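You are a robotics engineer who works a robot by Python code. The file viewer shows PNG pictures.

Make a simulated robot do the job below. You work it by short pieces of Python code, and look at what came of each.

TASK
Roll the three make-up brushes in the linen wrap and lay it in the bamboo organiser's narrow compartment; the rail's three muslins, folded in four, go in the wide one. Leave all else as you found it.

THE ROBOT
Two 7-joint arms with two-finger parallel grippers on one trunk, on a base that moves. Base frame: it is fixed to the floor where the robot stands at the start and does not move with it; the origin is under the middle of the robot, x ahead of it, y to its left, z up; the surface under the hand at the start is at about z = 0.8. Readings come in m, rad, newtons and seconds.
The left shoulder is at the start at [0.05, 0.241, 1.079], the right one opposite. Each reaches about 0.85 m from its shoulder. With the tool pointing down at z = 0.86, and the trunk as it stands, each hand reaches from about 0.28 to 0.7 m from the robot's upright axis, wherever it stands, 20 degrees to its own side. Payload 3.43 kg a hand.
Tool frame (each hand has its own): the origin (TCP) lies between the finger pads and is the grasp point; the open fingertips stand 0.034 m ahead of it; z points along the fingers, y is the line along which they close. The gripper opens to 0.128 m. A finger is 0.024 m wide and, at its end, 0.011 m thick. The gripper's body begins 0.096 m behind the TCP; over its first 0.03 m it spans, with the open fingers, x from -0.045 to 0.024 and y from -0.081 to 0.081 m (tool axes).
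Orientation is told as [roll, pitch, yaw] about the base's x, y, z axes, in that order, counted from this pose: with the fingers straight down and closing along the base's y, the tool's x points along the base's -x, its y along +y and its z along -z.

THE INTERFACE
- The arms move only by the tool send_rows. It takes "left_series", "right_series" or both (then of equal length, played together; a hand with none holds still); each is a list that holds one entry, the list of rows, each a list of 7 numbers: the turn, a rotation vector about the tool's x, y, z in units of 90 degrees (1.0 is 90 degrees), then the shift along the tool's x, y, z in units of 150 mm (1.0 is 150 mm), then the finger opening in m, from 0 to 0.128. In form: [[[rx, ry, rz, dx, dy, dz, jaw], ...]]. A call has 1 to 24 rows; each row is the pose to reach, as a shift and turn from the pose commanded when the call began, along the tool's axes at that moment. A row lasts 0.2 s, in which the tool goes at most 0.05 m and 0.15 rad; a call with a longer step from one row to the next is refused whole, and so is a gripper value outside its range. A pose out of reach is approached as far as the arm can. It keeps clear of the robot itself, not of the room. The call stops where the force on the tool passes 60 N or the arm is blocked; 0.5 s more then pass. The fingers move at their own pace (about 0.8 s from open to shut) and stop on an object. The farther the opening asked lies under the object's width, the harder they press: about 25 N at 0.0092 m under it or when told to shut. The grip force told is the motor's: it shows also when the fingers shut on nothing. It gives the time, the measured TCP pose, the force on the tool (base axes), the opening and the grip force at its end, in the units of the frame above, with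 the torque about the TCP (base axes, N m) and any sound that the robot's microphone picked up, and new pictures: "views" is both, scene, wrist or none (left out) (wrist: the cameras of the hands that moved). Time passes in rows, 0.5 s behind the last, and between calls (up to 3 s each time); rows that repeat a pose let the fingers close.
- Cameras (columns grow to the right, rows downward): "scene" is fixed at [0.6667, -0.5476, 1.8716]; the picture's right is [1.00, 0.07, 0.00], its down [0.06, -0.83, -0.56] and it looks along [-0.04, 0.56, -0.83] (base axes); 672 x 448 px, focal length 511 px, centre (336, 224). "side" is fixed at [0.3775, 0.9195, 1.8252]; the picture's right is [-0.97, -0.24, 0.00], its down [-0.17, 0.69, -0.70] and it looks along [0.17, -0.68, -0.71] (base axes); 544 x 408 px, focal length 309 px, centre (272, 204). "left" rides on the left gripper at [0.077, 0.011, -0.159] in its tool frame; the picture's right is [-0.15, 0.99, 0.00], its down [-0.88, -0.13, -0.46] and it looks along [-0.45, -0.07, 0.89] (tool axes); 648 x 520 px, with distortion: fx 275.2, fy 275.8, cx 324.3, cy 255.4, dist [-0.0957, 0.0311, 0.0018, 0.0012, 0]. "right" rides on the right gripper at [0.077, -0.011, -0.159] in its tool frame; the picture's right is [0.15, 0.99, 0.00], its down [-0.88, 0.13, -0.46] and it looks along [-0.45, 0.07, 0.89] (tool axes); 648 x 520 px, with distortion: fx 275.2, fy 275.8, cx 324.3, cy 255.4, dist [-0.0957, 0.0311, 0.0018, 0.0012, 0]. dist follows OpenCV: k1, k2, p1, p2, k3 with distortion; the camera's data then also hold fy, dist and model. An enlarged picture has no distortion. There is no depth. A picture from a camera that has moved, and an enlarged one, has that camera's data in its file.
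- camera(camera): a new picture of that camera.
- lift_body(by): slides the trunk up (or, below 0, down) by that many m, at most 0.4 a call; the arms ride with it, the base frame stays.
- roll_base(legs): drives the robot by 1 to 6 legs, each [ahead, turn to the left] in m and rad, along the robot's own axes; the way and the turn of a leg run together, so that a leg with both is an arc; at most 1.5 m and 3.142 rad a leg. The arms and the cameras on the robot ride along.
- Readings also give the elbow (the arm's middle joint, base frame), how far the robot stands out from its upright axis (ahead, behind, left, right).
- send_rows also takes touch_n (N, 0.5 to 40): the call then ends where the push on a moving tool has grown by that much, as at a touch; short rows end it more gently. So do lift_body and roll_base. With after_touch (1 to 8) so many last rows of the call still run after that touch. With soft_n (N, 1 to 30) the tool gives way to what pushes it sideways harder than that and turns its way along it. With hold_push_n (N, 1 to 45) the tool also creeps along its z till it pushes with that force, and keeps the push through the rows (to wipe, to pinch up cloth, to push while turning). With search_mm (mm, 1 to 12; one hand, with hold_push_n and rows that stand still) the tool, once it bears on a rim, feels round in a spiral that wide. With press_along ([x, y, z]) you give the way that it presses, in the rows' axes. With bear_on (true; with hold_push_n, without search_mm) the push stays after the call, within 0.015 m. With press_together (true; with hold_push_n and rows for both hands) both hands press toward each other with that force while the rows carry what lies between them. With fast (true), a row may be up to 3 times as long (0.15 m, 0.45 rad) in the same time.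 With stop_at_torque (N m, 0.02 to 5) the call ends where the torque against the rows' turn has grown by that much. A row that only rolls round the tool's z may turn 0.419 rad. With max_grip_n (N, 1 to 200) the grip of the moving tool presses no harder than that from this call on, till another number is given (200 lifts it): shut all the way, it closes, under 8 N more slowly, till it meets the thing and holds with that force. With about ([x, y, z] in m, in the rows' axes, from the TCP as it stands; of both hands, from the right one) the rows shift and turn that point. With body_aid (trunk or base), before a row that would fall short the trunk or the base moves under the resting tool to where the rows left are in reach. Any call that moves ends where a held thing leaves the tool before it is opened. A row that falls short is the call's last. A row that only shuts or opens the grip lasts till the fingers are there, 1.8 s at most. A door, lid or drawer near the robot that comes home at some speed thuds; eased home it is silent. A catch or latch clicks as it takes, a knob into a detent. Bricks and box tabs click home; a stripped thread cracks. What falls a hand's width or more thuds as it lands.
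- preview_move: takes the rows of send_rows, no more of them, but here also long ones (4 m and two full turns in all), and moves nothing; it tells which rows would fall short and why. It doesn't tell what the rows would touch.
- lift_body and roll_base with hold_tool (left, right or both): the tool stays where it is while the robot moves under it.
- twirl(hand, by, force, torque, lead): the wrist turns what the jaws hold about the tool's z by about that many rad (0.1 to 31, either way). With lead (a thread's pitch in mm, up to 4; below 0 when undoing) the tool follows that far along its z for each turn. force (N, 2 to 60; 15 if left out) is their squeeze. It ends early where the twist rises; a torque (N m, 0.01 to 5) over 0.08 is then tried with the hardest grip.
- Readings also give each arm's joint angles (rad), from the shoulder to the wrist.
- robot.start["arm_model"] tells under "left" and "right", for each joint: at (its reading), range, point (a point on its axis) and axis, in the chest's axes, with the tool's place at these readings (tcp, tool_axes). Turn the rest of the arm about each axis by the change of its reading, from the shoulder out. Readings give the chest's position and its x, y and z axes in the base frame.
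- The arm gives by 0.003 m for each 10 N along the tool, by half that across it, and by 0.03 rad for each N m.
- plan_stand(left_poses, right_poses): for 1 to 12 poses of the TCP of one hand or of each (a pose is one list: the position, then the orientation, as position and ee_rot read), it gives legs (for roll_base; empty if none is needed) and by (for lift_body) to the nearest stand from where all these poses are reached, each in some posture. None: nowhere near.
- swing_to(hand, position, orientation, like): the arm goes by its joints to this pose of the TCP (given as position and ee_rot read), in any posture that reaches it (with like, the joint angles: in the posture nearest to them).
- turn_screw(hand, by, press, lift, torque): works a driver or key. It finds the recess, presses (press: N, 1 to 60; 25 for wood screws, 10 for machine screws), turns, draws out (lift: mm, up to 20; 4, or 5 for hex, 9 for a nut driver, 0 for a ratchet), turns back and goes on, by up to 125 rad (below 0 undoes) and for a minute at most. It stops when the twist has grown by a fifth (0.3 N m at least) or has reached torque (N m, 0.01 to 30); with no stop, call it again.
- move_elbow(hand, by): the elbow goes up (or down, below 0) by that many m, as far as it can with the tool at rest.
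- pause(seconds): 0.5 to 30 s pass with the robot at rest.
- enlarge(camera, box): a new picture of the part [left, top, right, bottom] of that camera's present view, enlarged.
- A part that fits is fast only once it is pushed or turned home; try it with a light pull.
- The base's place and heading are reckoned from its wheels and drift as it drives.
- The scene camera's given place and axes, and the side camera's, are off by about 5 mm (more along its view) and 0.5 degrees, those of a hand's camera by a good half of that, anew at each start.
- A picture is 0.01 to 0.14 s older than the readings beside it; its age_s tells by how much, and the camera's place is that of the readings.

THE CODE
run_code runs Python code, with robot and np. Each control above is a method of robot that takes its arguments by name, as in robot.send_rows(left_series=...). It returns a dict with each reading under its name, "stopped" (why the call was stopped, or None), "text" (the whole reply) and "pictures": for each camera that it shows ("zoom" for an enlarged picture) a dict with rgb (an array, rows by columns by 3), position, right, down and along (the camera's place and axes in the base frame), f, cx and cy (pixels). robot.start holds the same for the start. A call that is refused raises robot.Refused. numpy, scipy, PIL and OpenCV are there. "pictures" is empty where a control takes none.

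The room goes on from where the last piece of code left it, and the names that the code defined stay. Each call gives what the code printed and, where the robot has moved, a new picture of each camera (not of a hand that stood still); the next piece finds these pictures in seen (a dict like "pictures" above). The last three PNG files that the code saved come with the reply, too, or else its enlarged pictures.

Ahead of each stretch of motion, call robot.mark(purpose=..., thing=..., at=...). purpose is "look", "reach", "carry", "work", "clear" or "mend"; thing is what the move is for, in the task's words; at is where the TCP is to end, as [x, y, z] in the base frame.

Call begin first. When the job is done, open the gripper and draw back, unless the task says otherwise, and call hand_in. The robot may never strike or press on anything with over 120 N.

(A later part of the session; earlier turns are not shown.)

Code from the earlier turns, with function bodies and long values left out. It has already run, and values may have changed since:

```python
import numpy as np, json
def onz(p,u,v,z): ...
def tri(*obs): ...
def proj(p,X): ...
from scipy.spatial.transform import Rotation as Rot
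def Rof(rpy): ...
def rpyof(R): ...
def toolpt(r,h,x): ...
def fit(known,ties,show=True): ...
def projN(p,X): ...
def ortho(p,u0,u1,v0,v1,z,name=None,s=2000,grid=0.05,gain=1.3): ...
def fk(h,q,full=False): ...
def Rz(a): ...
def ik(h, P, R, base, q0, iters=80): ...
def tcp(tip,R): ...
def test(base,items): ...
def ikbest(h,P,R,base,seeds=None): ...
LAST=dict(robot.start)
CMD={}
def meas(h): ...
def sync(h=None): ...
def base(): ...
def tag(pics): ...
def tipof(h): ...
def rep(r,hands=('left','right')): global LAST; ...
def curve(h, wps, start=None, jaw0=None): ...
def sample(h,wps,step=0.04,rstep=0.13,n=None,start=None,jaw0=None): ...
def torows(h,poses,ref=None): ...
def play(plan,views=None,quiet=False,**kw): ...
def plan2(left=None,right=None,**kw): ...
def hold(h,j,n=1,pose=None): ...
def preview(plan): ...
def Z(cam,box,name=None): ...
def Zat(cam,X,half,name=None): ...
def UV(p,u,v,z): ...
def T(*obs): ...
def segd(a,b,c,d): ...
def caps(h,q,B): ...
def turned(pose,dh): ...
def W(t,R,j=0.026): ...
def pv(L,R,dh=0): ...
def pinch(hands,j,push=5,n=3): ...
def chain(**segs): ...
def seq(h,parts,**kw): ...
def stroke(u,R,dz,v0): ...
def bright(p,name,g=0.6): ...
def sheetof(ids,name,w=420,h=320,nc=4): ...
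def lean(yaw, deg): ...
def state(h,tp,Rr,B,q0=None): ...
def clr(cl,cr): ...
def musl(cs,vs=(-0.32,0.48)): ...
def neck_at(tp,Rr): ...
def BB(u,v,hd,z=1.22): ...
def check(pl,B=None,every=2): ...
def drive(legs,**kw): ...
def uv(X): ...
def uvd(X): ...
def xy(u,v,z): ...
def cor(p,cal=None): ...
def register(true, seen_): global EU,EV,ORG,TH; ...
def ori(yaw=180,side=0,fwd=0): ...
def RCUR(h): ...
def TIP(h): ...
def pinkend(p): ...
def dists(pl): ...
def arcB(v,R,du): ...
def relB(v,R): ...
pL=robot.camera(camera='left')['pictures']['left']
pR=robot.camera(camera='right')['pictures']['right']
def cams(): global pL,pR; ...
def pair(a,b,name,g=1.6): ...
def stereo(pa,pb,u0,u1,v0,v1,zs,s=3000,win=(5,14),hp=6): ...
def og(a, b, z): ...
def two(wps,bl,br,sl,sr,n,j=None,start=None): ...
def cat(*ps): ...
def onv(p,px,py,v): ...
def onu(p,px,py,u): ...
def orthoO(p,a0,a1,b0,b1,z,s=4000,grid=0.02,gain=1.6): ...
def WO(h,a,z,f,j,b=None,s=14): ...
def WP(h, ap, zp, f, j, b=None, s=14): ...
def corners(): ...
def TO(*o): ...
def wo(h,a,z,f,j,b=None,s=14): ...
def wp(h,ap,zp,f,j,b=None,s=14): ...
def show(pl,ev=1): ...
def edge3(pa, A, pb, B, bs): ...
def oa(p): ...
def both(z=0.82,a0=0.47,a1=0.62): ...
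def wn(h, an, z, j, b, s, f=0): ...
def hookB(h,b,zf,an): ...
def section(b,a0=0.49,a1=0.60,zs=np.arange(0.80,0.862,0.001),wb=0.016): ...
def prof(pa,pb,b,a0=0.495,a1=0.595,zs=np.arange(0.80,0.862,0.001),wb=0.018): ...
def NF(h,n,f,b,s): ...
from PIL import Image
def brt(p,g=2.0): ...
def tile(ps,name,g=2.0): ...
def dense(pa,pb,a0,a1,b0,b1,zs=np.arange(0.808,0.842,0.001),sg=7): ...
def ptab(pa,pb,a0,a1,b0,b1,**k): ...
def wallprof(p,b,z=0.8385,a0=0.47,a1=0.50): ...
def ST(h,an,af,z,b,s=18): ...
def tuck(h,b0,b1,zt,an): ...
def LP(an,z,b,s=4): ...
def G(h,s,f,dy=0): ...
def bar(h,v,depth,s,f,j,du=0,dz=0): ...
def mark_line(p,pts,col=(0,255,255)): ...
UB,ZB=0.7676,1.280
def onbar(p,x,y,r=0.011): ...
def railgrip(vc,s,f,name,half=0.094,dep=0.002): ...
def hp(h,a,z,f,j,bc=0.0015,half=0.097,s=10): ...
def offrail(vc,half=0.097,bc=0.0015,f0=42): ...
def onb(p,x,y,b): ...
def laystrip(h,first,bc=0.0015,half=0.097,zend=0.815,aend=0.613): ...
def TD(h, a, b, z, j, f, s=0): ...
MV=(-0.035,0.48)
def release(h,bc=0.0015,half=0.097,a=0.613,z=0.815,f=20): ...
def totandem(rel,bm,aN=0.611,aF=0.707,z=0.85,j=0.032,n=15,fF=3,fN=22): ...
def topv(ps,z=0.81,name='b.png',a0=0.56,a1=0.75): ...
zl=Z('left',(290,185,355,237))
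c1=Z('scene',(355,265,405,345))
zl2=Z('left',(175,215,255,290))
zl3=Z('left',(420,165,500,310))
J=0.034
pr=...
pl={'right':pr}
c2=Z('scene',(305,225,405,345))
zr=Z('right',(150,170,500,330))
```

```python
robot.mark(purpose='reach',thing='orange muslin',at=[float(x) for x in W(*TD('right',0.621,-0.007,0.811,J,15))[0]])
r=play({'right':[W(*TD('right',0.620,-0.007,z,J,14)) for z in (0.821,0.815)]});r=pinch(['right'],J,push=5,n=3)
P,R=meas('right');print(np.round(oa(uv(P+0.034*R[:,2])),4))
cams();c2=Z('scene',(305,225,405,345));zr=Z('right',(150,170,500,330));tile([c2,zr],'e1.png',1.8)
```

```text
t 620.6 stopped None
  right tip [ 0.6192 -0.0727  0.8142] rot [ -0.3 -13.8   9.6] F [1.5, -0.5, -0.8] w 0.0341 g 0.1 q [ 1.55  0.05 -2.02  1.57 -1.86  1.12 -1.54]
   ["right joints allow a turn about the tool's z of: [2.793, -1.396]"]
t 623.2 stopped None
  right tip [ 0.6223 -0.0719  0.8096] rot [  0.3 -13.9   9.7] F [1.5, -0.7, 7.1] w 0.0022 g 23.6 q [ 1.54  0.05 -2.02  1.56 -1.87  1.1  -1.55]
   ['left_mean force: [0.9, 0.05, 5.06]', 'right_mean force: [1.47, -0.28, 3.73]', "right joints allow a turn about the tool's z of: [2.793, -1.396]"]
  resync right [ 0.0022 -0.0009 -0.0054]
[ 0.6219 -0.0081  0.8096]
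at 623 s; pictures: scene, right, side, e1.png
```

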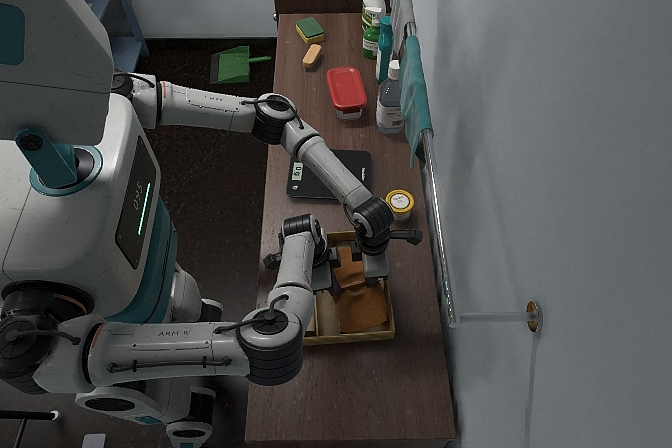

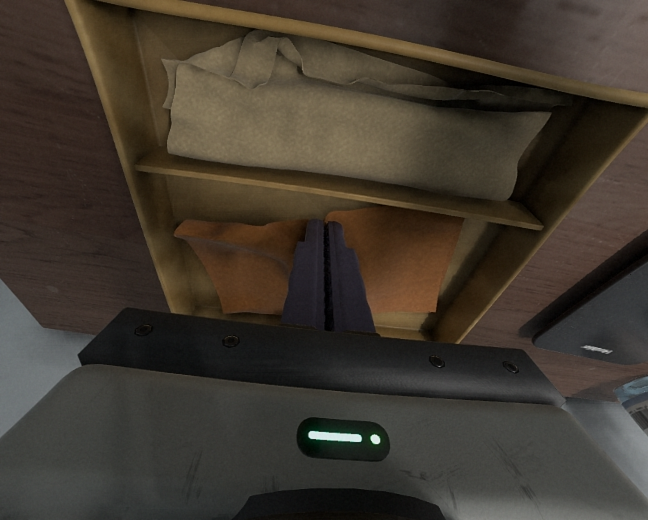

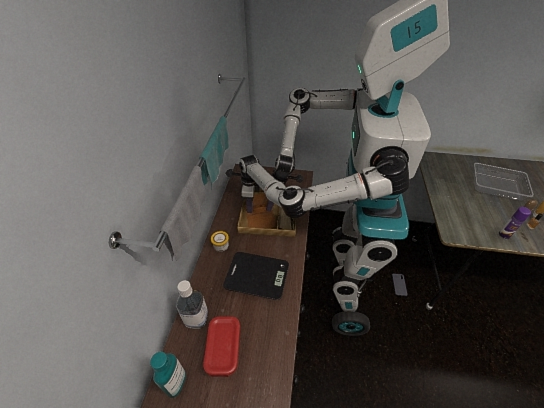

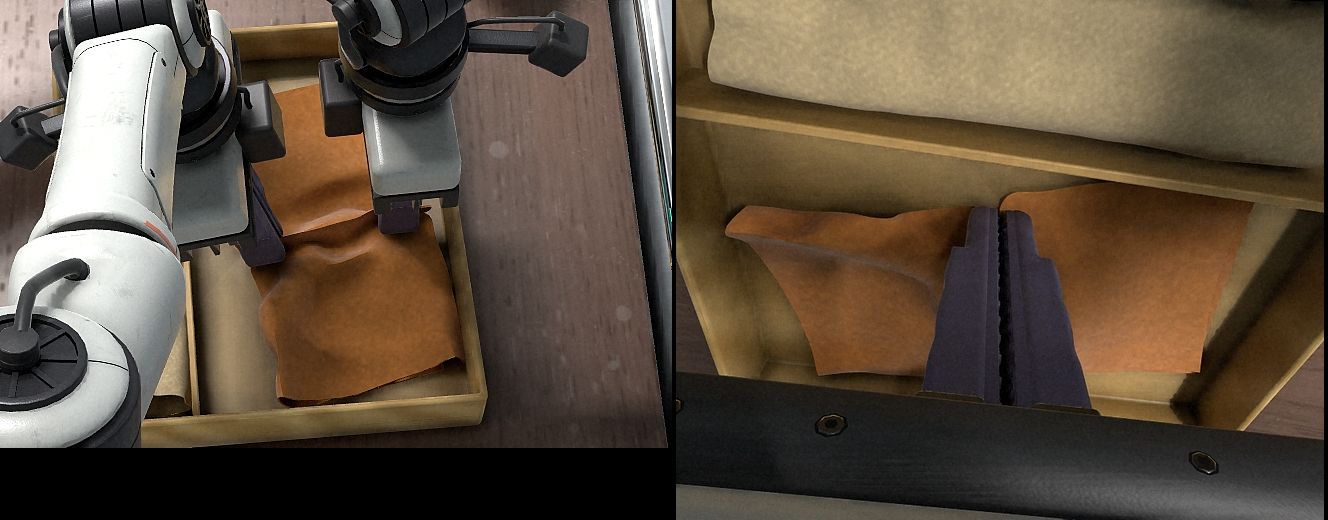

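```python
def TT(b,z,j=0.0,da=0.0,df=0,s=0,aF=0.699,aN=0.6135,fF=2,fN=14):
    return {'left':TD('left',aF+da,b,z,j,fF+df,s),'right':TD('right',aN+da,b,z+0.0015,j,fN+df,s)}
def pair2(ws,**kw): return plan2([w['left'] for w in ws],[w['right'] for w in ws],**kw)
pl=pair2([TT(-0.003,0.835,da=0.004),TT(-0.02,0.885,df=1),TT(-0.05,0.925,df=3)],step=0.02);check(pl,every=1)
robot.mark(purpose='work',thing='orange muslin',at=[float(x) for x in pl['right'][-1][0]])
r=play(pl);cams();c2=Z('scene',(305,225,425,365));s1=Z('side',(225,165,295,235));tile([c2,s1],'e1.png',1.8)
```

```text
N 8 clr -0.018 musl 0.012 0.129 err 0.000 0.000 margin 0.49 0.50 {'left': [1.61, 0.09, -1.73, 1.19, -1.56, 1.41, 1.16], 'right': [1.69, 0.27, -1.82, 1.85, -1.82, 1.33, -1.56]}
t 625.3 stopped None
  left tip [ 0.7029 -0.1077  0.9254] rot [   0.     4.6 -169.9] F [-0.7, -1.0, 0.1] w 0.0026 g 25.2 q [ 1.4   0.09 -1.39  1.18 -1.87  1.62  1.12]
  right tip [ 0.6163 -0.1138  0.9252] rot [ -0.3 -16.6  10.1] F [1.4, -0.7, -1.6] w 0.002 g 23.9 q [ 1.78  0.24 -1.9   1.85 -1.75  1.25 -1.54]
   ["left joints allow a turn about the tool's z of: [4.014, -1.92]", "right joints allow a turn about the tool's z of: [2.967, -1.396]"]
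at 627 s; pictures: scene, right, left, side, e1.png
```

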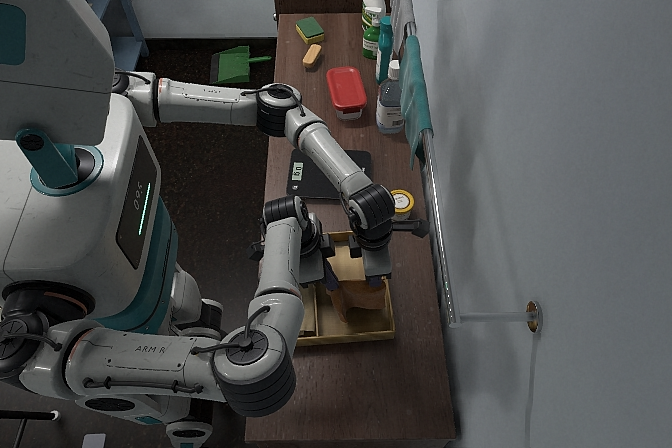

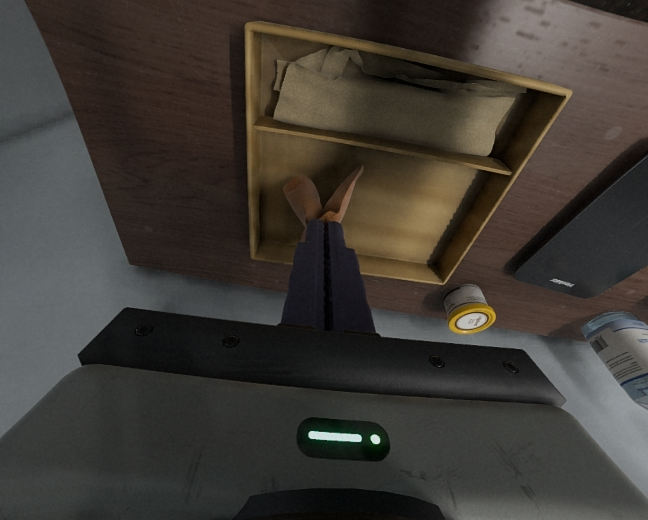

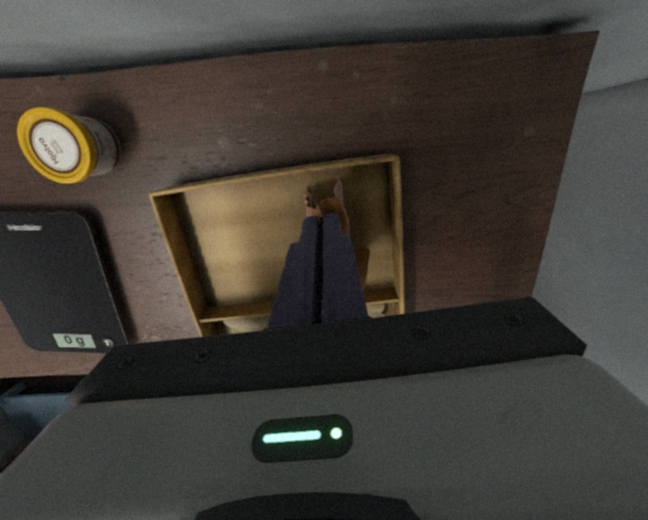

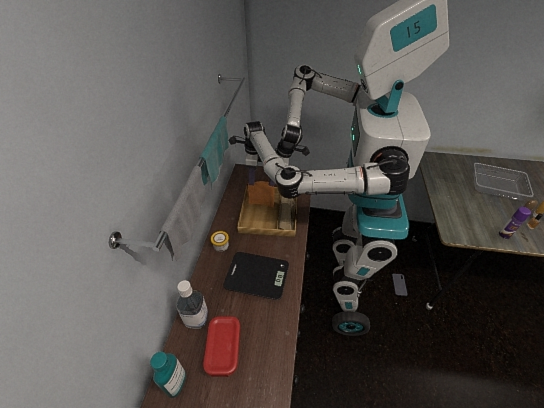

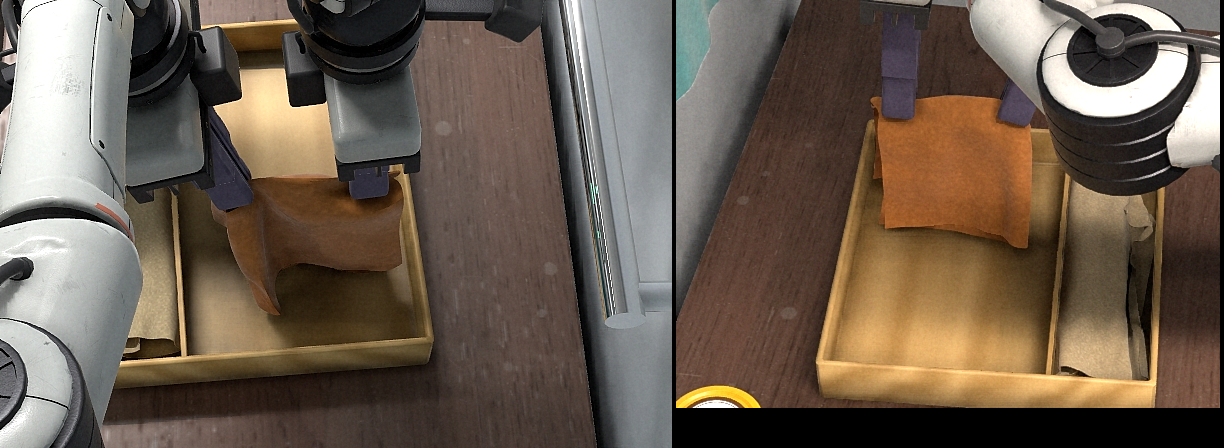

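```python
zr=Z('right',(270,150,380,250));zl=Z('left',(285,170,385,250));tile([zr,zl],'e1.png',2.0)
print('left half near',TO((pR,363,167),(s1,351,248)),'right half near',TO((pR,286,188),(c2,277,315)))
print('left half far',TO((pL,309,194),(s1,209,227)),'right half far',TO((pL,338,180),(c2,401,268)))
def layq(b1=-0.175,bend=-0.018,zend=0.816,s=20,zr=0.0):
    return [TT(-0.10,0.958,df=4,s=6),TT(b1+0.012,0.958,df=4,s=s-4),TT(b1,0.940,df=4,s=s-2),TT(b1+0.012,0.925,df=4,s=s),TT(-0.125,0.908,df=4,s=s),TT(bend-0.072,zend+0.062,df=3,s=s),TT(bend-0.035,zend+0.027,df=2,s=s),TT(bend-0.012,zend+0.006,df=1,s=s),TT(bend,zend,s=s)]
pl=pair2(layq(),step=0.018);check(pl,every=1);preview(pl)
```

```text
left half near (array([ 0.6003, -0.0138,  0.8198]), array([0.0014, 0.0014])) right half near (array([ 0.6379, -0.0937,  0.8179]), array([0.0028, 0.0028]))
left half far (array([ 0.7112, -0.0342,  0.8145]), array([0.0019, 0.0019])) right half far (array([ 0.7232, -0.0695,  0.8212]), array([0.0027, 0.0027]))
N 21 clr -0.018 musl 0.019 0.134 err 0.000 0.000 margin 0.37 0.23 {'left': [1.24, 0.39, -1.53, 1.3, -1.66, 1.1, 0.92], 'right': [1.43, -0.17, -1.94, 1.32, -1.9, 1.53, -1.66]}
every row is in reach
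at 627 s; pictures: scene, side, e1.png
```

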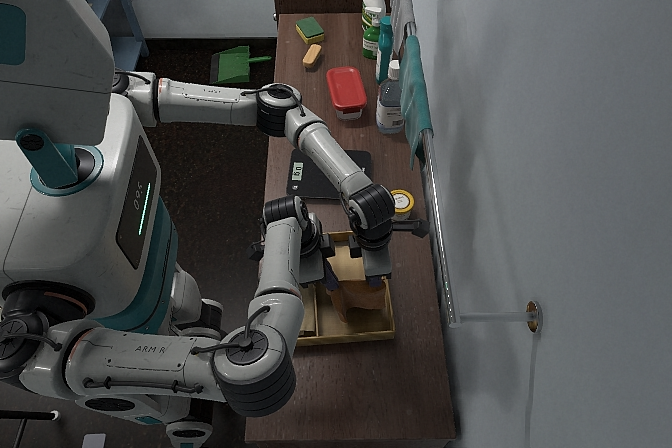

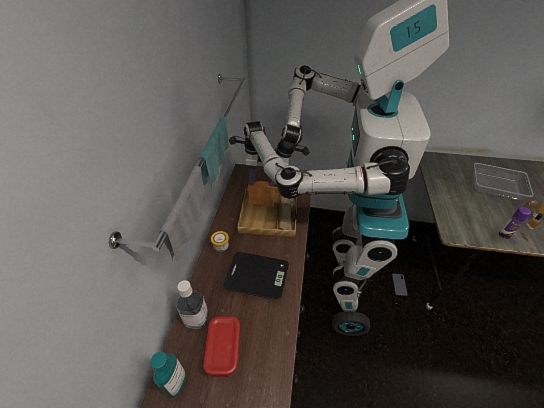

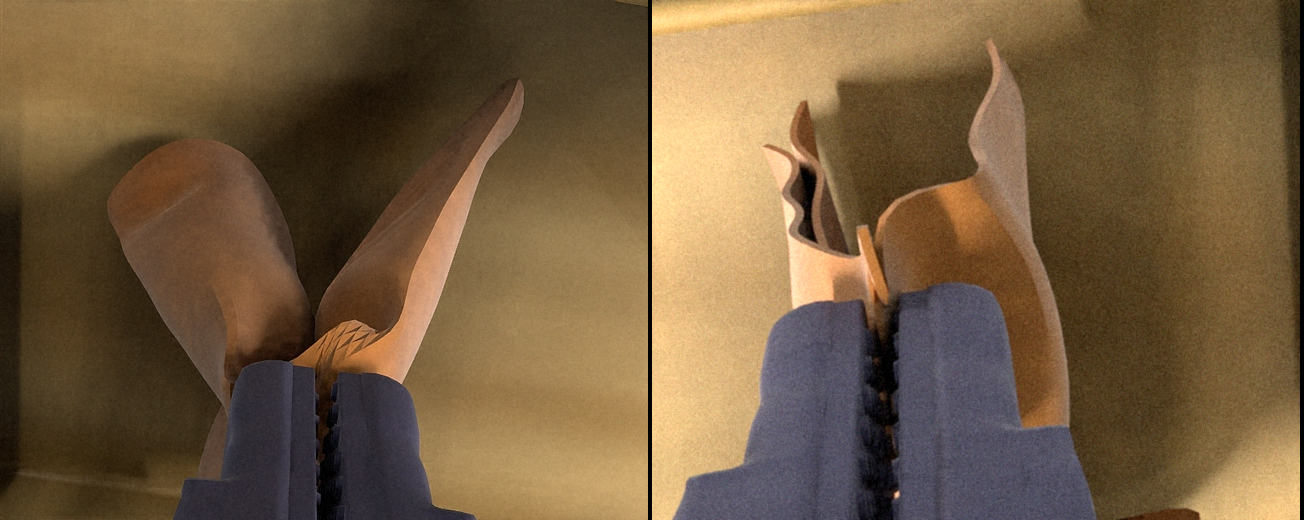

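```python
robot.mark(purpose='carry',thing='orange muslin',at=[float(x) for x in pl['right'][-1][0]])
r=play(pl);cams();c2=Z('scene',(305,245,415,355));zr=Z('right',(100,150,400,340));tile([c2,zr],'e1.png',1.8);topv((c2,pL),0.812)
```

```text
t 631.9 stopped None
  left tip [ 0.6993 -0.0746  0.8164] rot [  19.8    1.9 -169. ] F [2.0, -0.2, 0.9] w 0.0026 g 24.4 q [ 1.1   0.38 -1.31  1.31 -1.82  1.23  0.91]
  right tip [ 0.6132 -0.0825  0.8163] rot [-21.1 -13.   14.6] F [2.0, 0.4, -1.1] w 0.002 g 23.7 q [ 1.53 -0.23 -2.07  1.31 -1.75  1.43 -1.62]
   ["left joints allow a turn about the tool's z of: [3.84, -2.094]", "right joints allow a turn about the tool's z of: [2.967, -1.396]"]
at 632 s; pictures: scene, right, left, side, e1.png, b.png
```

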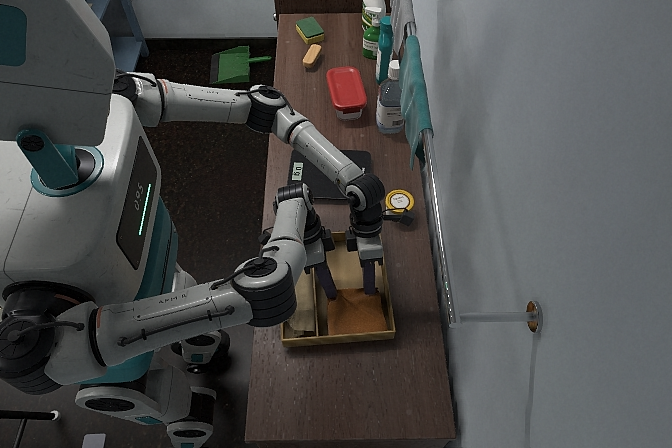

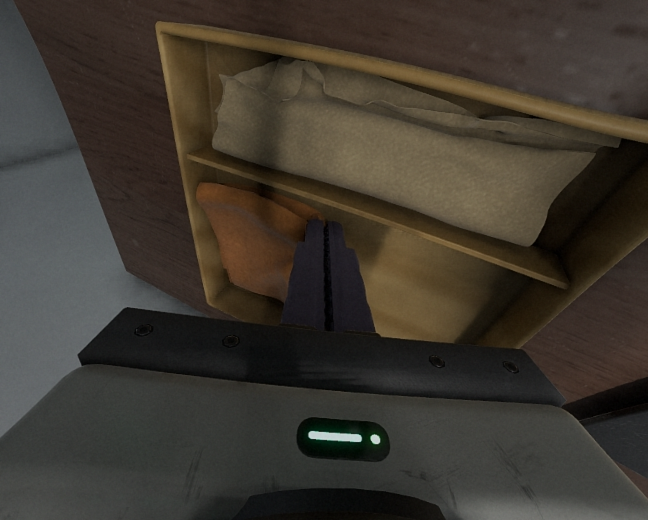

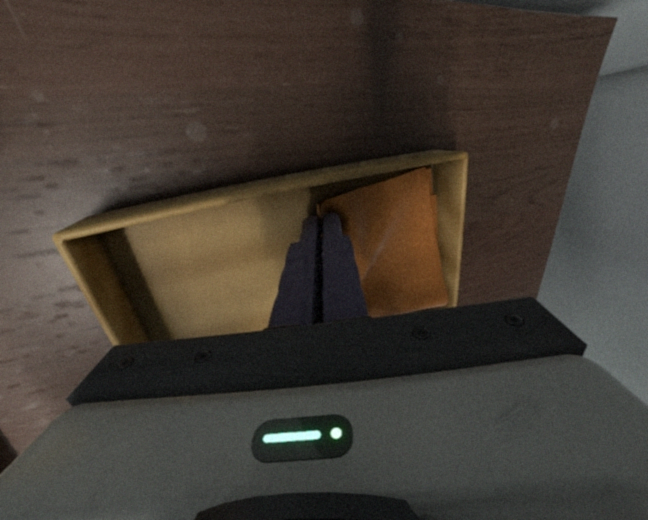

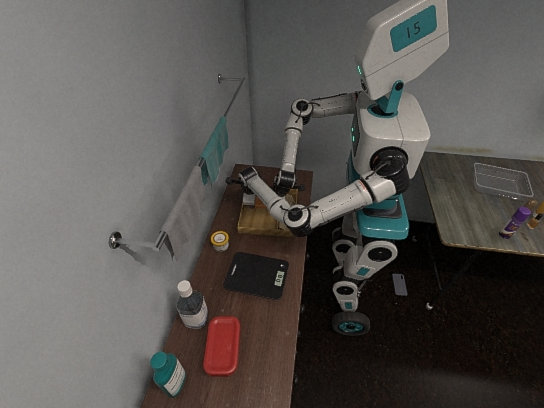

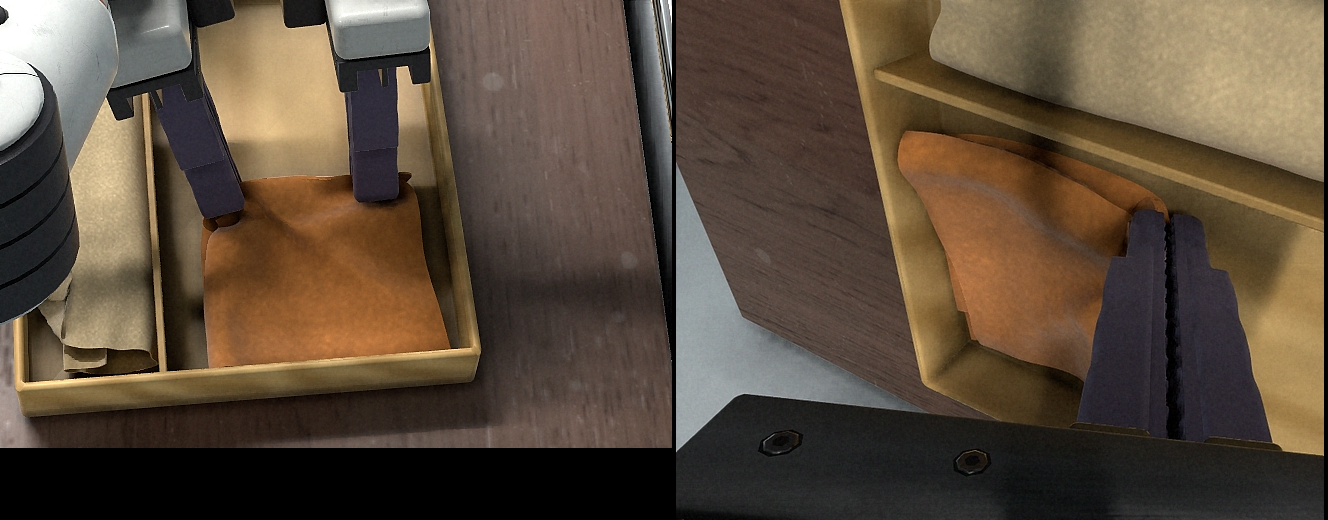

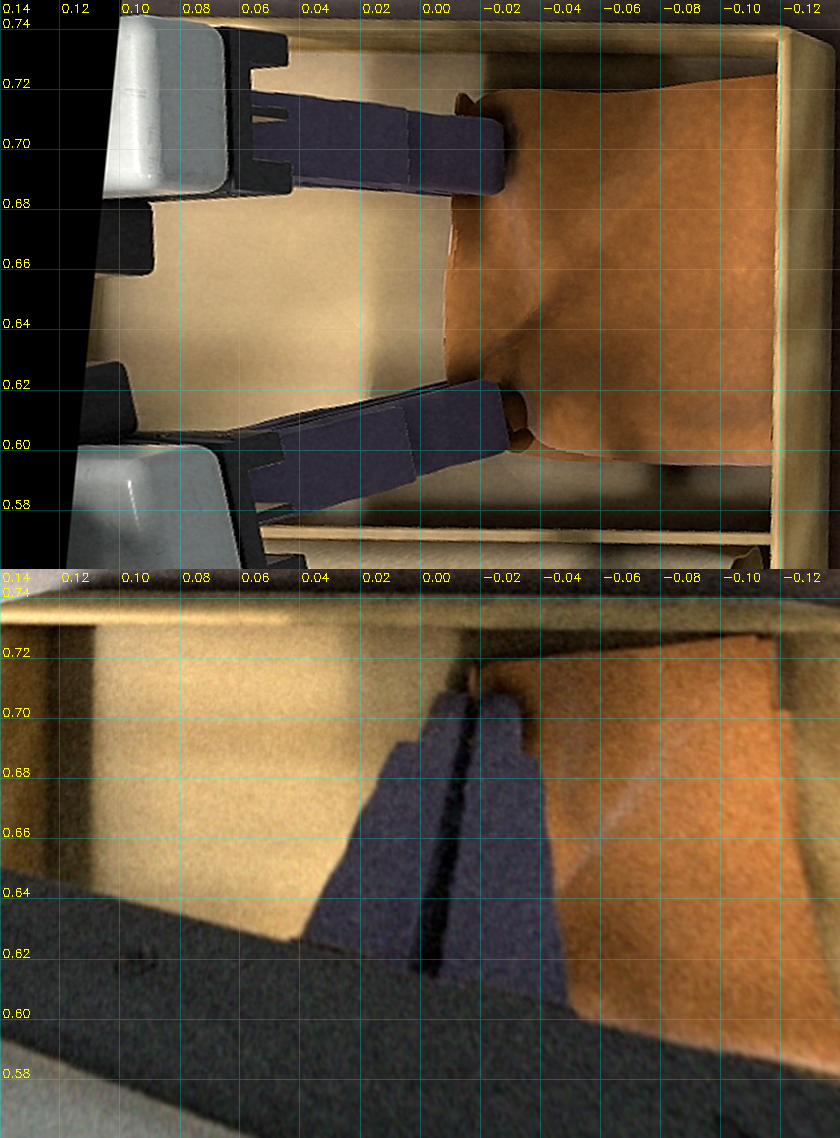

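```python
for f in (15,22,30):
    print(f,end=' ');check({'left':[W(*bar('left',0.16,0.002,10,f,0.04))]*3+[W(*bar('left',0.16,-0.04,10,f,0.04))]*2+[W((0.705,0.16,1.378),G('left',10,f+12),0)]*2,'right':[W(*bar('right',-0.007,0.002,10,f,0.04))]*3+[W(*bar('right',-0.007,-0.04,10,f,0.04))]*2+[W((0.705,-0.007,1.378),G('right',10,f+12),0)]*2},every=1)
c2=Z('scene',(400,120,450,180));s2=Z('side',(180,140,240,200));tile([c2,s2],'e2.png',1.8)
```

```text
15 N 7 clr 0.036 musl -0.014 -0.001 err 0.000 0.060 margin 0.12 0.02 {'left': [2.42, 0.63, -1.65, 1.04, -1.22, 1.77, -1.06], 'right': [2.38, -0.38, -1.5, 0.2, -1.33, 1.76, -0.8]}
22 N 7 clr 0.074 musl -0.014 0.005 err 0.000 0.123 margin 0.28 0.02 {'left': [2.39, 0.74, -1.56, 1.25, -1.32, 1.69, -0.95], 'right': [2.45, -0.38, -1.46, 0.05, -1.5, 1.76, -1.24]}
30 N 7 clr 0.008 musl -0.014 -0.014 err 0.000 0.000 margin 0.39 0.19 {'left': [2.34, 0.84, -1.46, 1.46, -1.44, 1.62, -0.84], 'right': [2.41, -0.12, -1.54, 0.93, -1.45, 1.54, -0.38]}
at 632 s; pictures: e2.png
```

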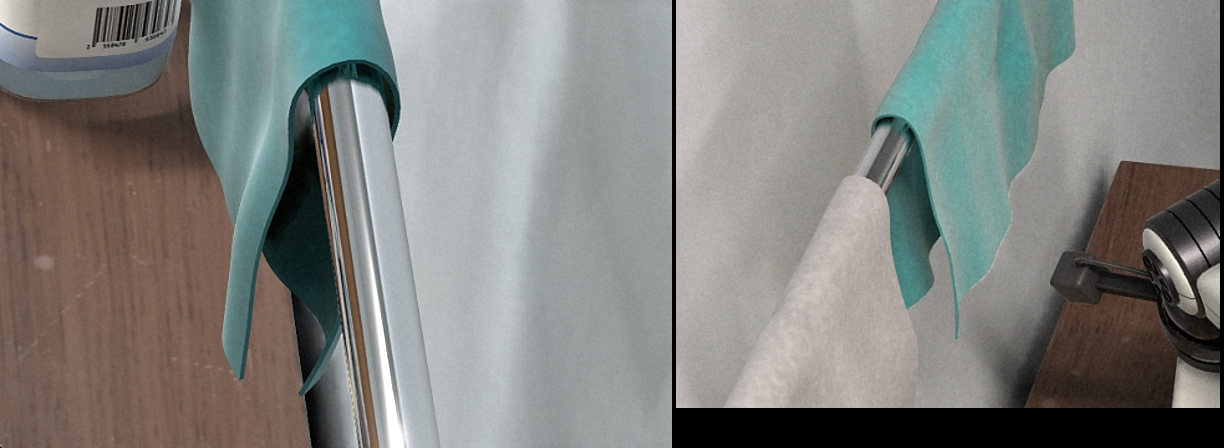

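```python
def relq(b,z,dbR=0.0,s=20):
    o={'left':[],'right':[]}
    for db,dz,j in ((0,0,0.0),(0,0.001,0.013),(0.001,0.003,0.014),(0.006,0.008,0.014),(0.014,0.012,0.014),(0.024,0.020,0.016),(0.032,0.036,0.02)):
        o['left'].append(W(*TT(b+db,z+dz,j,s=s)['left']));o['right'].append(W(*TT(b+db+dbR,z+dz,j,s=s)['right']))
    return o
def torail(rel,vl,vr,sl,sr,f,n=24):
    wl=[((0.675,0.01,0.895),ori(152,14,8),0.03),((0.655,0.085,0.99),ori(108,sl+4,18),0.04),((0.665,vl-0.01,1.15),G('left',sl,26),0.042),((0.695,vl,1.275),G('left',sl,f+2),0.042),bar('left',vl,-0.04,sl,f,0.042)]
    wr=[((0.595,-0.095,0.895),ori(-28,2,18),0.03),((0.62,-0.105,0.99),ori(-72,-sr+4,21),0.04),((0.66,vr-0.035,1.15),G('right',sr,28),0.042),((0.695,vr-0.008,1.275),G('right',sr,f+2),0.042),bar('right',vr,-0.04,sr,f,0.042)]
    return {h:rel[h]+sample(h,w,n=n,start=rel[h][-1][:2],jaw0=rel[h][-1][2]) for h,w in (('left',wl),('right',wr))}
rel=relq(-0.016,0.816,0.005)
pl=torail(rel,0.159,-0.007,6,16,31,n=17);check(pl,every=1)
print(max(Rot.from_matrix(a[1].T@b[1]).magnitude() for h in pl for a,b in zip(pl[h][:-1],pl[h][1:])),max(np.linalg.norm(a[0]-b[0]) for h in pl for a,b in zip(pl[h][:-1],pl[h][1:])));preview(pl)
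def checkrows(pl,B=None):
    B=B or base();q={h:np.array(LAST[h+'_joint angles']) for h in ('left','right')};out=[]
    for i in range(max(len(p) for p in pl.values())):
        cs={};e=0
        for h in q:
            P,R=pl[h][min(i,len(pl[h])-1)][:2] if h in pl else CMD[h]
            q[h],e_,m,_=ik(h,P,R,B,q[h],40);cs[h]=caps(h,q[h],B);e=max(e,e_)
        out.append('%d:%.0f/%.0f/%.0f%s'%(i,1000*clr(cs['left'],cs['right'])[0],1000*musl(cs['left'],MV),1000*musl(cs['right'],MV),'!' if e>0.002 else ''))
    print(' '.join(out))
checkrows(pl)
```

```text
N 24 clr -0.017 musl -0.003 -0.003 err 0.000 0.000 margin 0.39 0.12 {'left': [2.27, 0.71, -1.6, 1.25, -1.39, 1.62, -0.99], 'right': [2.23, -0.06, -1.54, 0.86, -1.38, 1.47, -0.47]}
0.17430520872148897 0.05363176854211125
every row is in reach
0:-17/52/164 1:-17/51/163 2:-17/50/162 3:-17/46/161 4:-17/43/160 5:-17/37/157 6:-17/25/153 7:-3/25/151 8:2/28/148 9:-10/35/151 10:-6/29/160 11:15/23/148 12:47/32/134 13:86/53/124 14:101/55/118 15:102/51/119 16:97/52/119 17:81/54/106 18:62/56/84 19:48/55/59 20:37/45/48 21:29/29/32 22:33/-3/-3 23:36/4/2
at 632 s; pictures: scene, side
```

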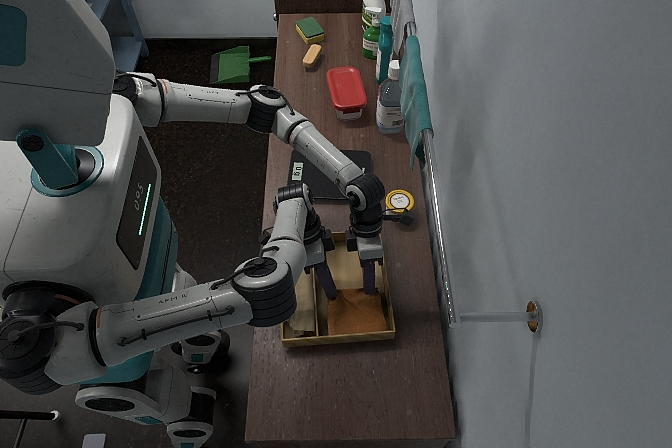

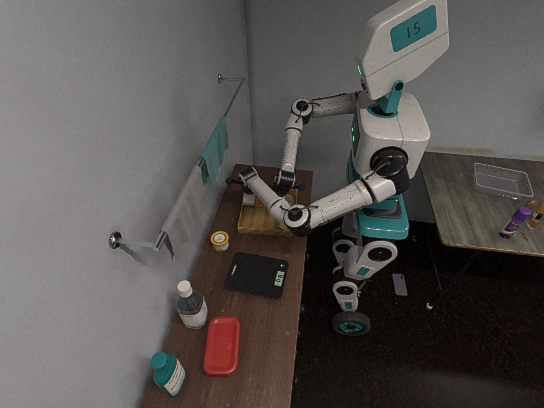

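```python
def torail(rel,vl,vr,sl,sr,f,n=24):
    wl=[((0.685,0.02,0.89),ori(160,15,6),0.03),((0.655,0.095,0.99),ori(112,sl+6,17),0.04),((0.665,vl-0.01,1.15),G('left',sl,26),0.042),((0.693,vl,1.275),G('left',sl,f+2),0.042),bar('left',vl,-0.04,sl,f,0.042)]
    wr=[((0.590,-0.10,0.89),ori(-20,0,20),0.03),((0.615,-0.115,0.99),ori(-68,-sr+4,22),0.04),((0.66,vr-0.035,1.15),G('right',sr,28),0.042),((0.693,vr-0.008,1.275),G('right',sr,f+2),0.042),bar('right',vr,-0.04,sr,f,0.042)]
    return {h:rel[h]+sample(h,w,n=n,start=rel[h][-1][:2],jaw0=rel[h][-1][2]) for h,w in (('left',wl),('right',wr))}
def lim(pl): print('max rot %.3f step %.3f'%(max(Rot.from_matrix(a[1].T@b[1]).magnitude() for h in pl for a,b in zip([CMD[h]]+pl[h][:-1],pl[h])),max(np.linalg.norm(a[0]-b[0]) for h in pl for a,b in zip([CMD[h]]+pl[h][:-1],pl[h]))))
PL=torail(rel,0.159,-0.007,6,16,31,n=21);checkrows(PL);lim(PL)
robot.mark(purpose='clear',thing='orange muslin',at=[float(x) for x in PL['right'][11][0]])
r=play({h:p[:12] for h,p in PL.items()});cams();c2=Z('scene',(305,245,415,355));s1=Z('side',(235,180,290,235));tile([c2,s1],'e1.png',1.8);topv((pR,pL),0.812)
```

```text
0:-17/52/164 1:-17/51/163 2:-17/50/162 3:-17/46/161 4:-17/43/160 5:-17/37/157 6:-17/25/153 7:1/23/153 8:16/21/153 9:19/22/158 10:27/28/169 11:40/20/171 12:52/12/159 13:73/19/148 14:98/37/139 15:125/55/133 16:135/54/130 17:142/50/130 18:131/51/130 19:109/53/118 20:85/54/104 21:63/56/80 22:50/55/60 23:40/48/52 24:32/39/43 25:30/21/25 26:34/-2/-4 27:36/4/2
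max rot 0.139 step 0.043
t 635.0 stopped None
  left tip [0.6795 0.0348 0.9036] rot [  9.3  12.6 160. ] F [0.5, 0.3, 0.6] w 0.0306 g 0.0 q [ 1.22  0.7  -1.27  1.66 -1.77  1.4   0.41]
  right tip [ 0.5887 -0.1001  0.8913] rot [  7.7 -18.2 -17.5] F [2.5, 0.0, -2.3] w 0.03 g 0.1 q [ 1.62  0.19 -1.86  1.91 -1.97  1.36 -0.92]
   ["left joints allow a turn about the tool's z of: [3.316, -2.618]", "right joints allow a turn about the tool's z of: [4.363, -2.094]"]
at 635 s; pictures: scene, right, left, side, e1.png, b.png
```

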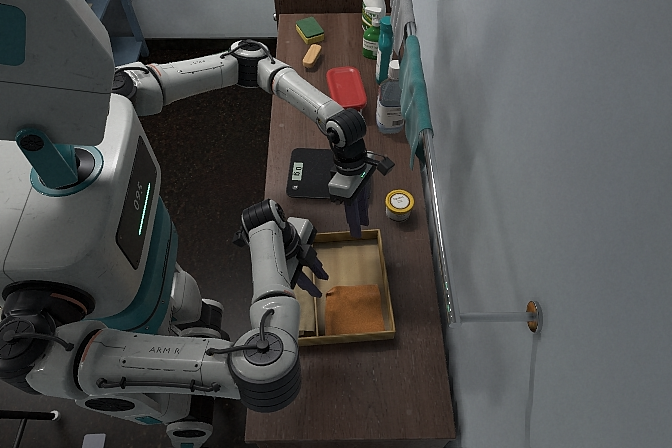

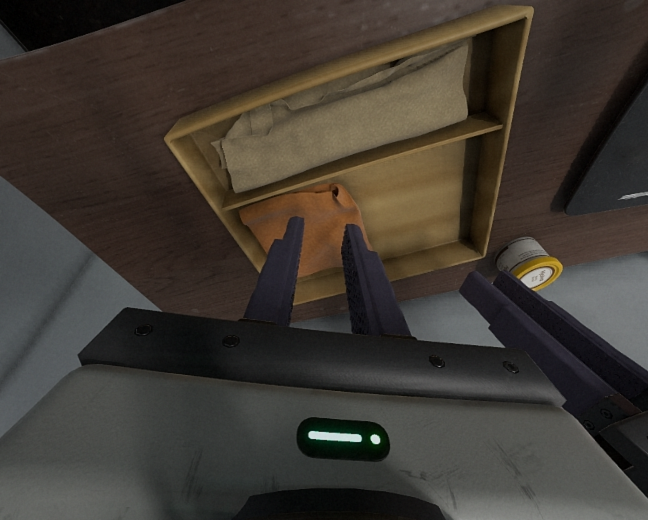

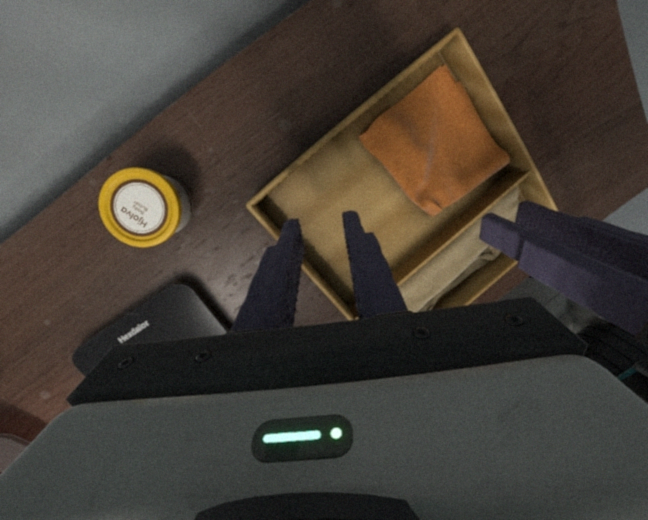

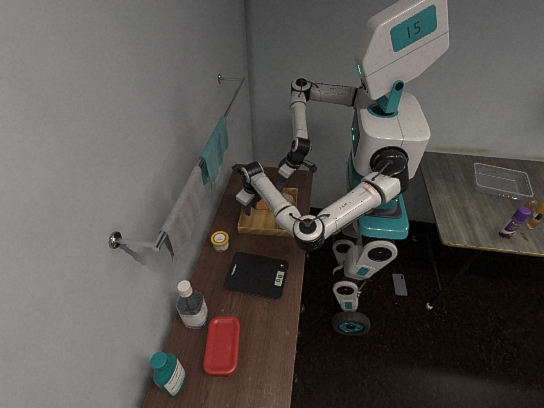

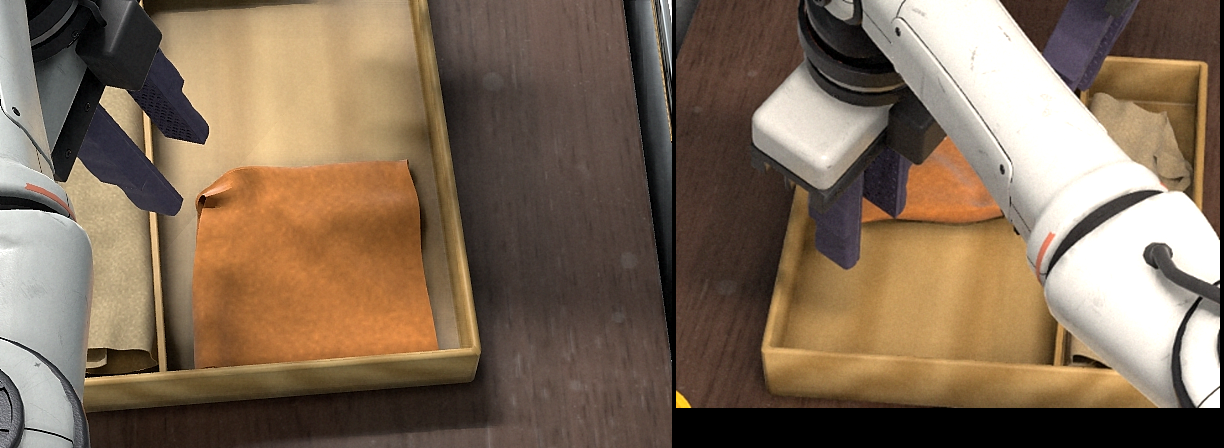

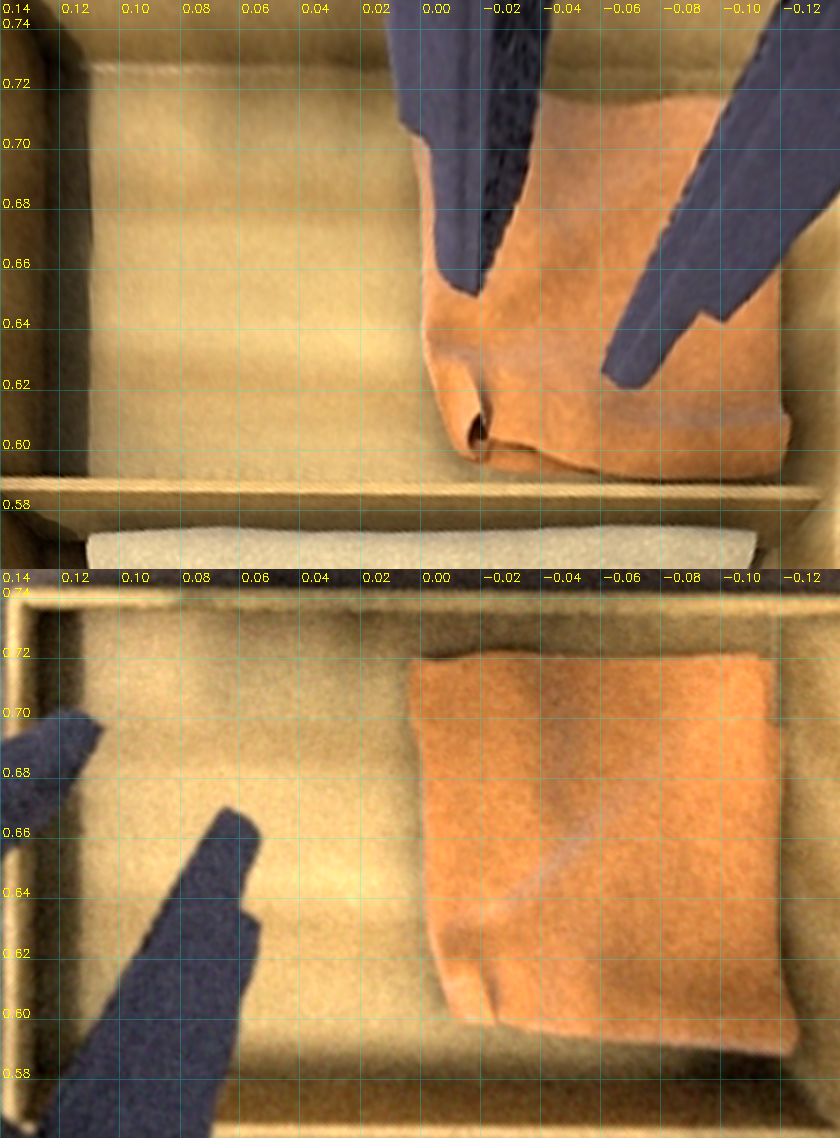

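```python
print('stub',TO((pR,333,186),(c2,205,197)))
robot.mark(purpose='reach',thing='teal muslin',at=[float(x) for x in PL['right'][-1][0]])
r=play({h:p[12:] for h,p in PL.items()});cams()
zl=Z('left',(275,200,385,320));zr=Z('right',(275,195,385,300))
pts=[(UB,v,ZB) for v in np.arange(-0.1,0.3,0.01)]
Image.fromarray(np.hstack([mark_line(zl,pts),mark_line(zr,pts)])).save('e1.png')
```

```text
stub (array([ 0.6001, -0.0184,  0.8124]), array([0.0021, 0.0021]))
t 638.7 stopped None
  left tip [0.7479 0.1623 1.315 ] rot [-30.8   5.9  95.4] F [1.4, 0.4, 0.6] w 0.0406 g 0.0 q [ 2.01  0.66 -1.15  1.24 -1.68  1.83 -0.99]
  right tip [ 0.7464 -0.0137  1.3108] rot [ 30.7  15.4 -84.5] F [1.8, -1.3, -1.7] w 0.041 g 0.1 q [ 2.11 -0.1  -1.28  0.84 -1.65  1.6  -0.48]
   ["left joints allow a turn about the tool's z of: [1.92, -4.014]", "right joints allow a turn about the tool's z of: [3.491, -2.443]"]
at 639 s; pictures: scene, right, left, side, e1.png
```

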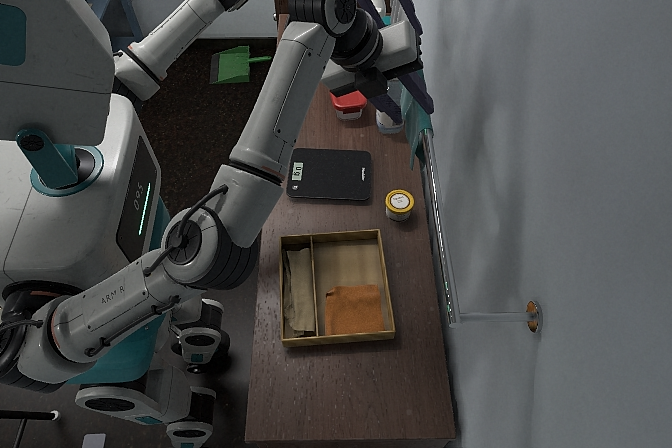

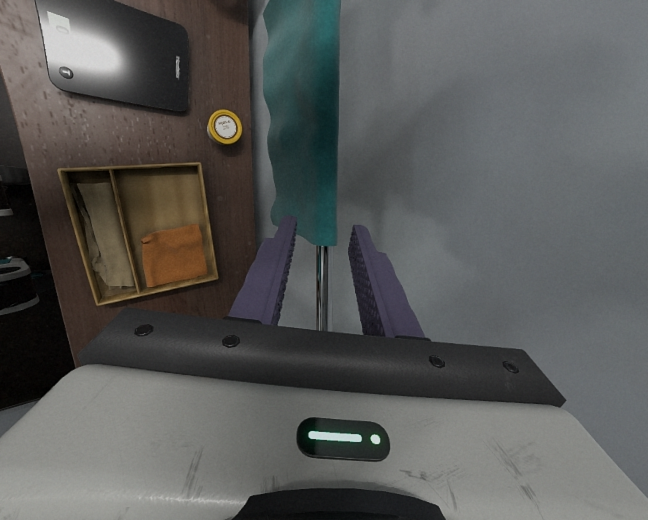

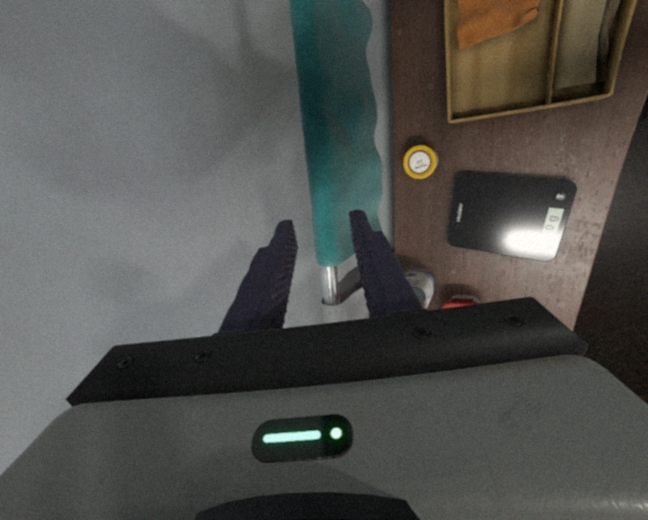

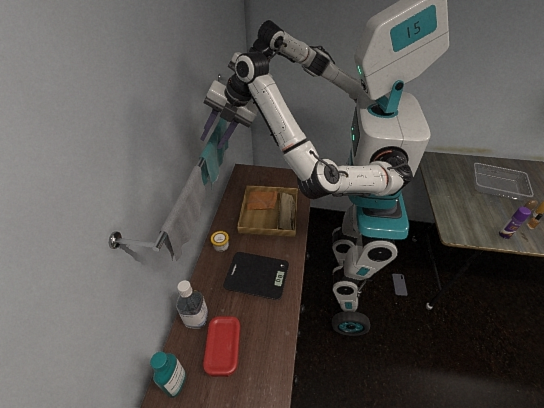

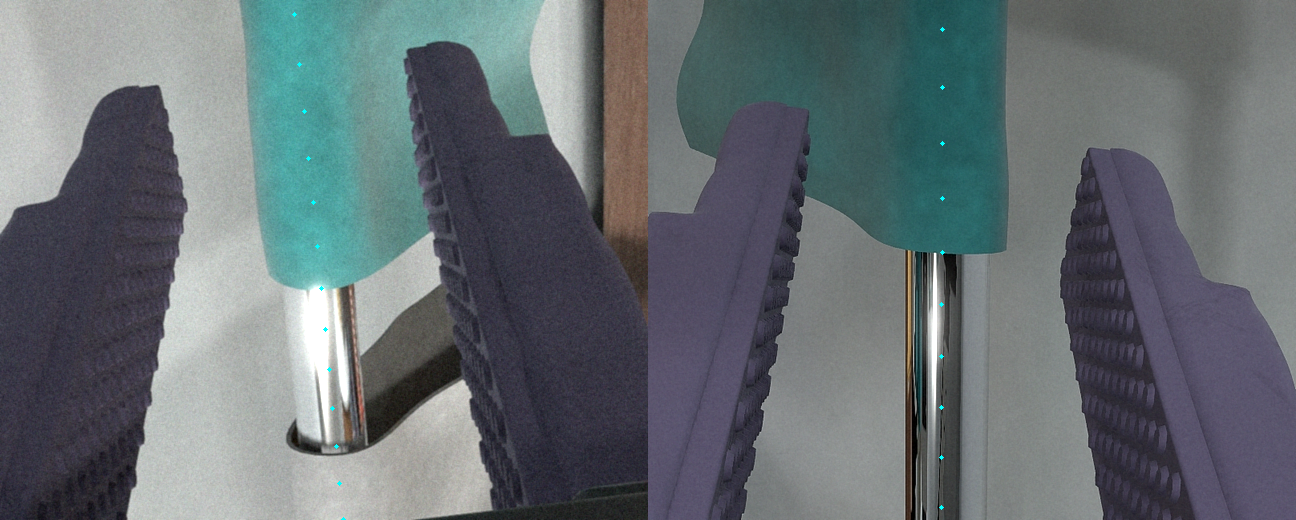

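```python
UB,ZB=0.7683,1.2804
vl_end=onbar(zl,318,289)[0][1];vr_end=onbar(zr,947-648,253)[0][1];print(vl_end,vr_end,'grey right end',onbar(zl,333,456))
def railpinch(V,S,f,name,dep=0.002):
    pl={h:sample(h,[bar(h,V[h],-0.02,S[h],f,0.038),bar(h,V[h],dep,S[h],f,0.034)],n=4)+[W(*bar(h,V[h],dep,S[h],f,0.0))] for h in V}
    robot.mark(purpose='reach',thing=name,at=[float(x) for x in pl['right'][-1][0]])
    r=play(pl)
    if r['stopped'] or not all(0.017<r[h+'_gripper_width']<0.024 for h in V): print('CHECK');return r
    pl={h:[W(*bar(h,V[h],d,S[h],f,0.0)) for d in (0.0,-0.002,-0.004,-0.006,-0.008,-0.010,-0.012,-0.0145,-0.017)] for h in V}
    robot.mark(purpose='carry',thing=name,at=[float(x) for x in pl['right'][-1][0]])
    return play(pl)
V={'left':vl_end-0.045,'right':vr_end+0.0225};S={'left':6,'right':16}
r=railpinch(V,S,31,'teal muslin')
cams();zl=Z('left',(275,170,385,305));zr=Z('right',(275,165,385,300));tile([zl,zr],'e1.png',1.7)
```

```text
0.2051 -0.0279 grey right end (array([0.7625, 0.2455, 1.2897]), np.float64(0.0002))
t 640.3 stopped None
  left tip [0.7692 0.1596 1.2783] rot [-30.7   5.4  94.9] F [-1.7, -0.8, 1.8] w 0.0186 g 25.3 q [ 1.94  0.67 -1.17  1.26 -1.71  1.76 -1.  ]
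  right tip [ 0.7697 -0.0025  1.2767] rot [ 31.   15.2 -83.8] F [2.9, -1.6, -0.2] w 0.0206 g 24.7 q [ 2.05 -0.12 -1.32  0.81 -1.68  1.53 -0.51]
   ["left joints allow a turn about the tool's z of: [1.92, -4.014]", "right joints allow a turn about the tool's z of: [3.491, -2.443]"]
t 642.6 stopped None
  left tip [0.7606 0.1608 1.2956] rot [-31.    5.9  95.7] F [1.4, -0.4, 2.4] w 0.0023 g 25.3 q [ 1.97  0.67 -1.16  1.26 -1.7   1.79 -0.98]
  right tip [ 0.7596 -0.0068  1.2918] rot [ 30.8  15.7 -84.6] F [0.9, -1.8, -1.1] w 0.0025 g 25.2 q [ 2.08 -0.11 -1.3   0.83 -1.66  1.56 -0.48]
   ["left joints allow a turn about the tool's z of: [1.92, -4.014]", "right joints allow a turn about the tool's z of: [3.491, -2.443]"]
at 644 s; pictures: scene, right, left, side, e1.png
```

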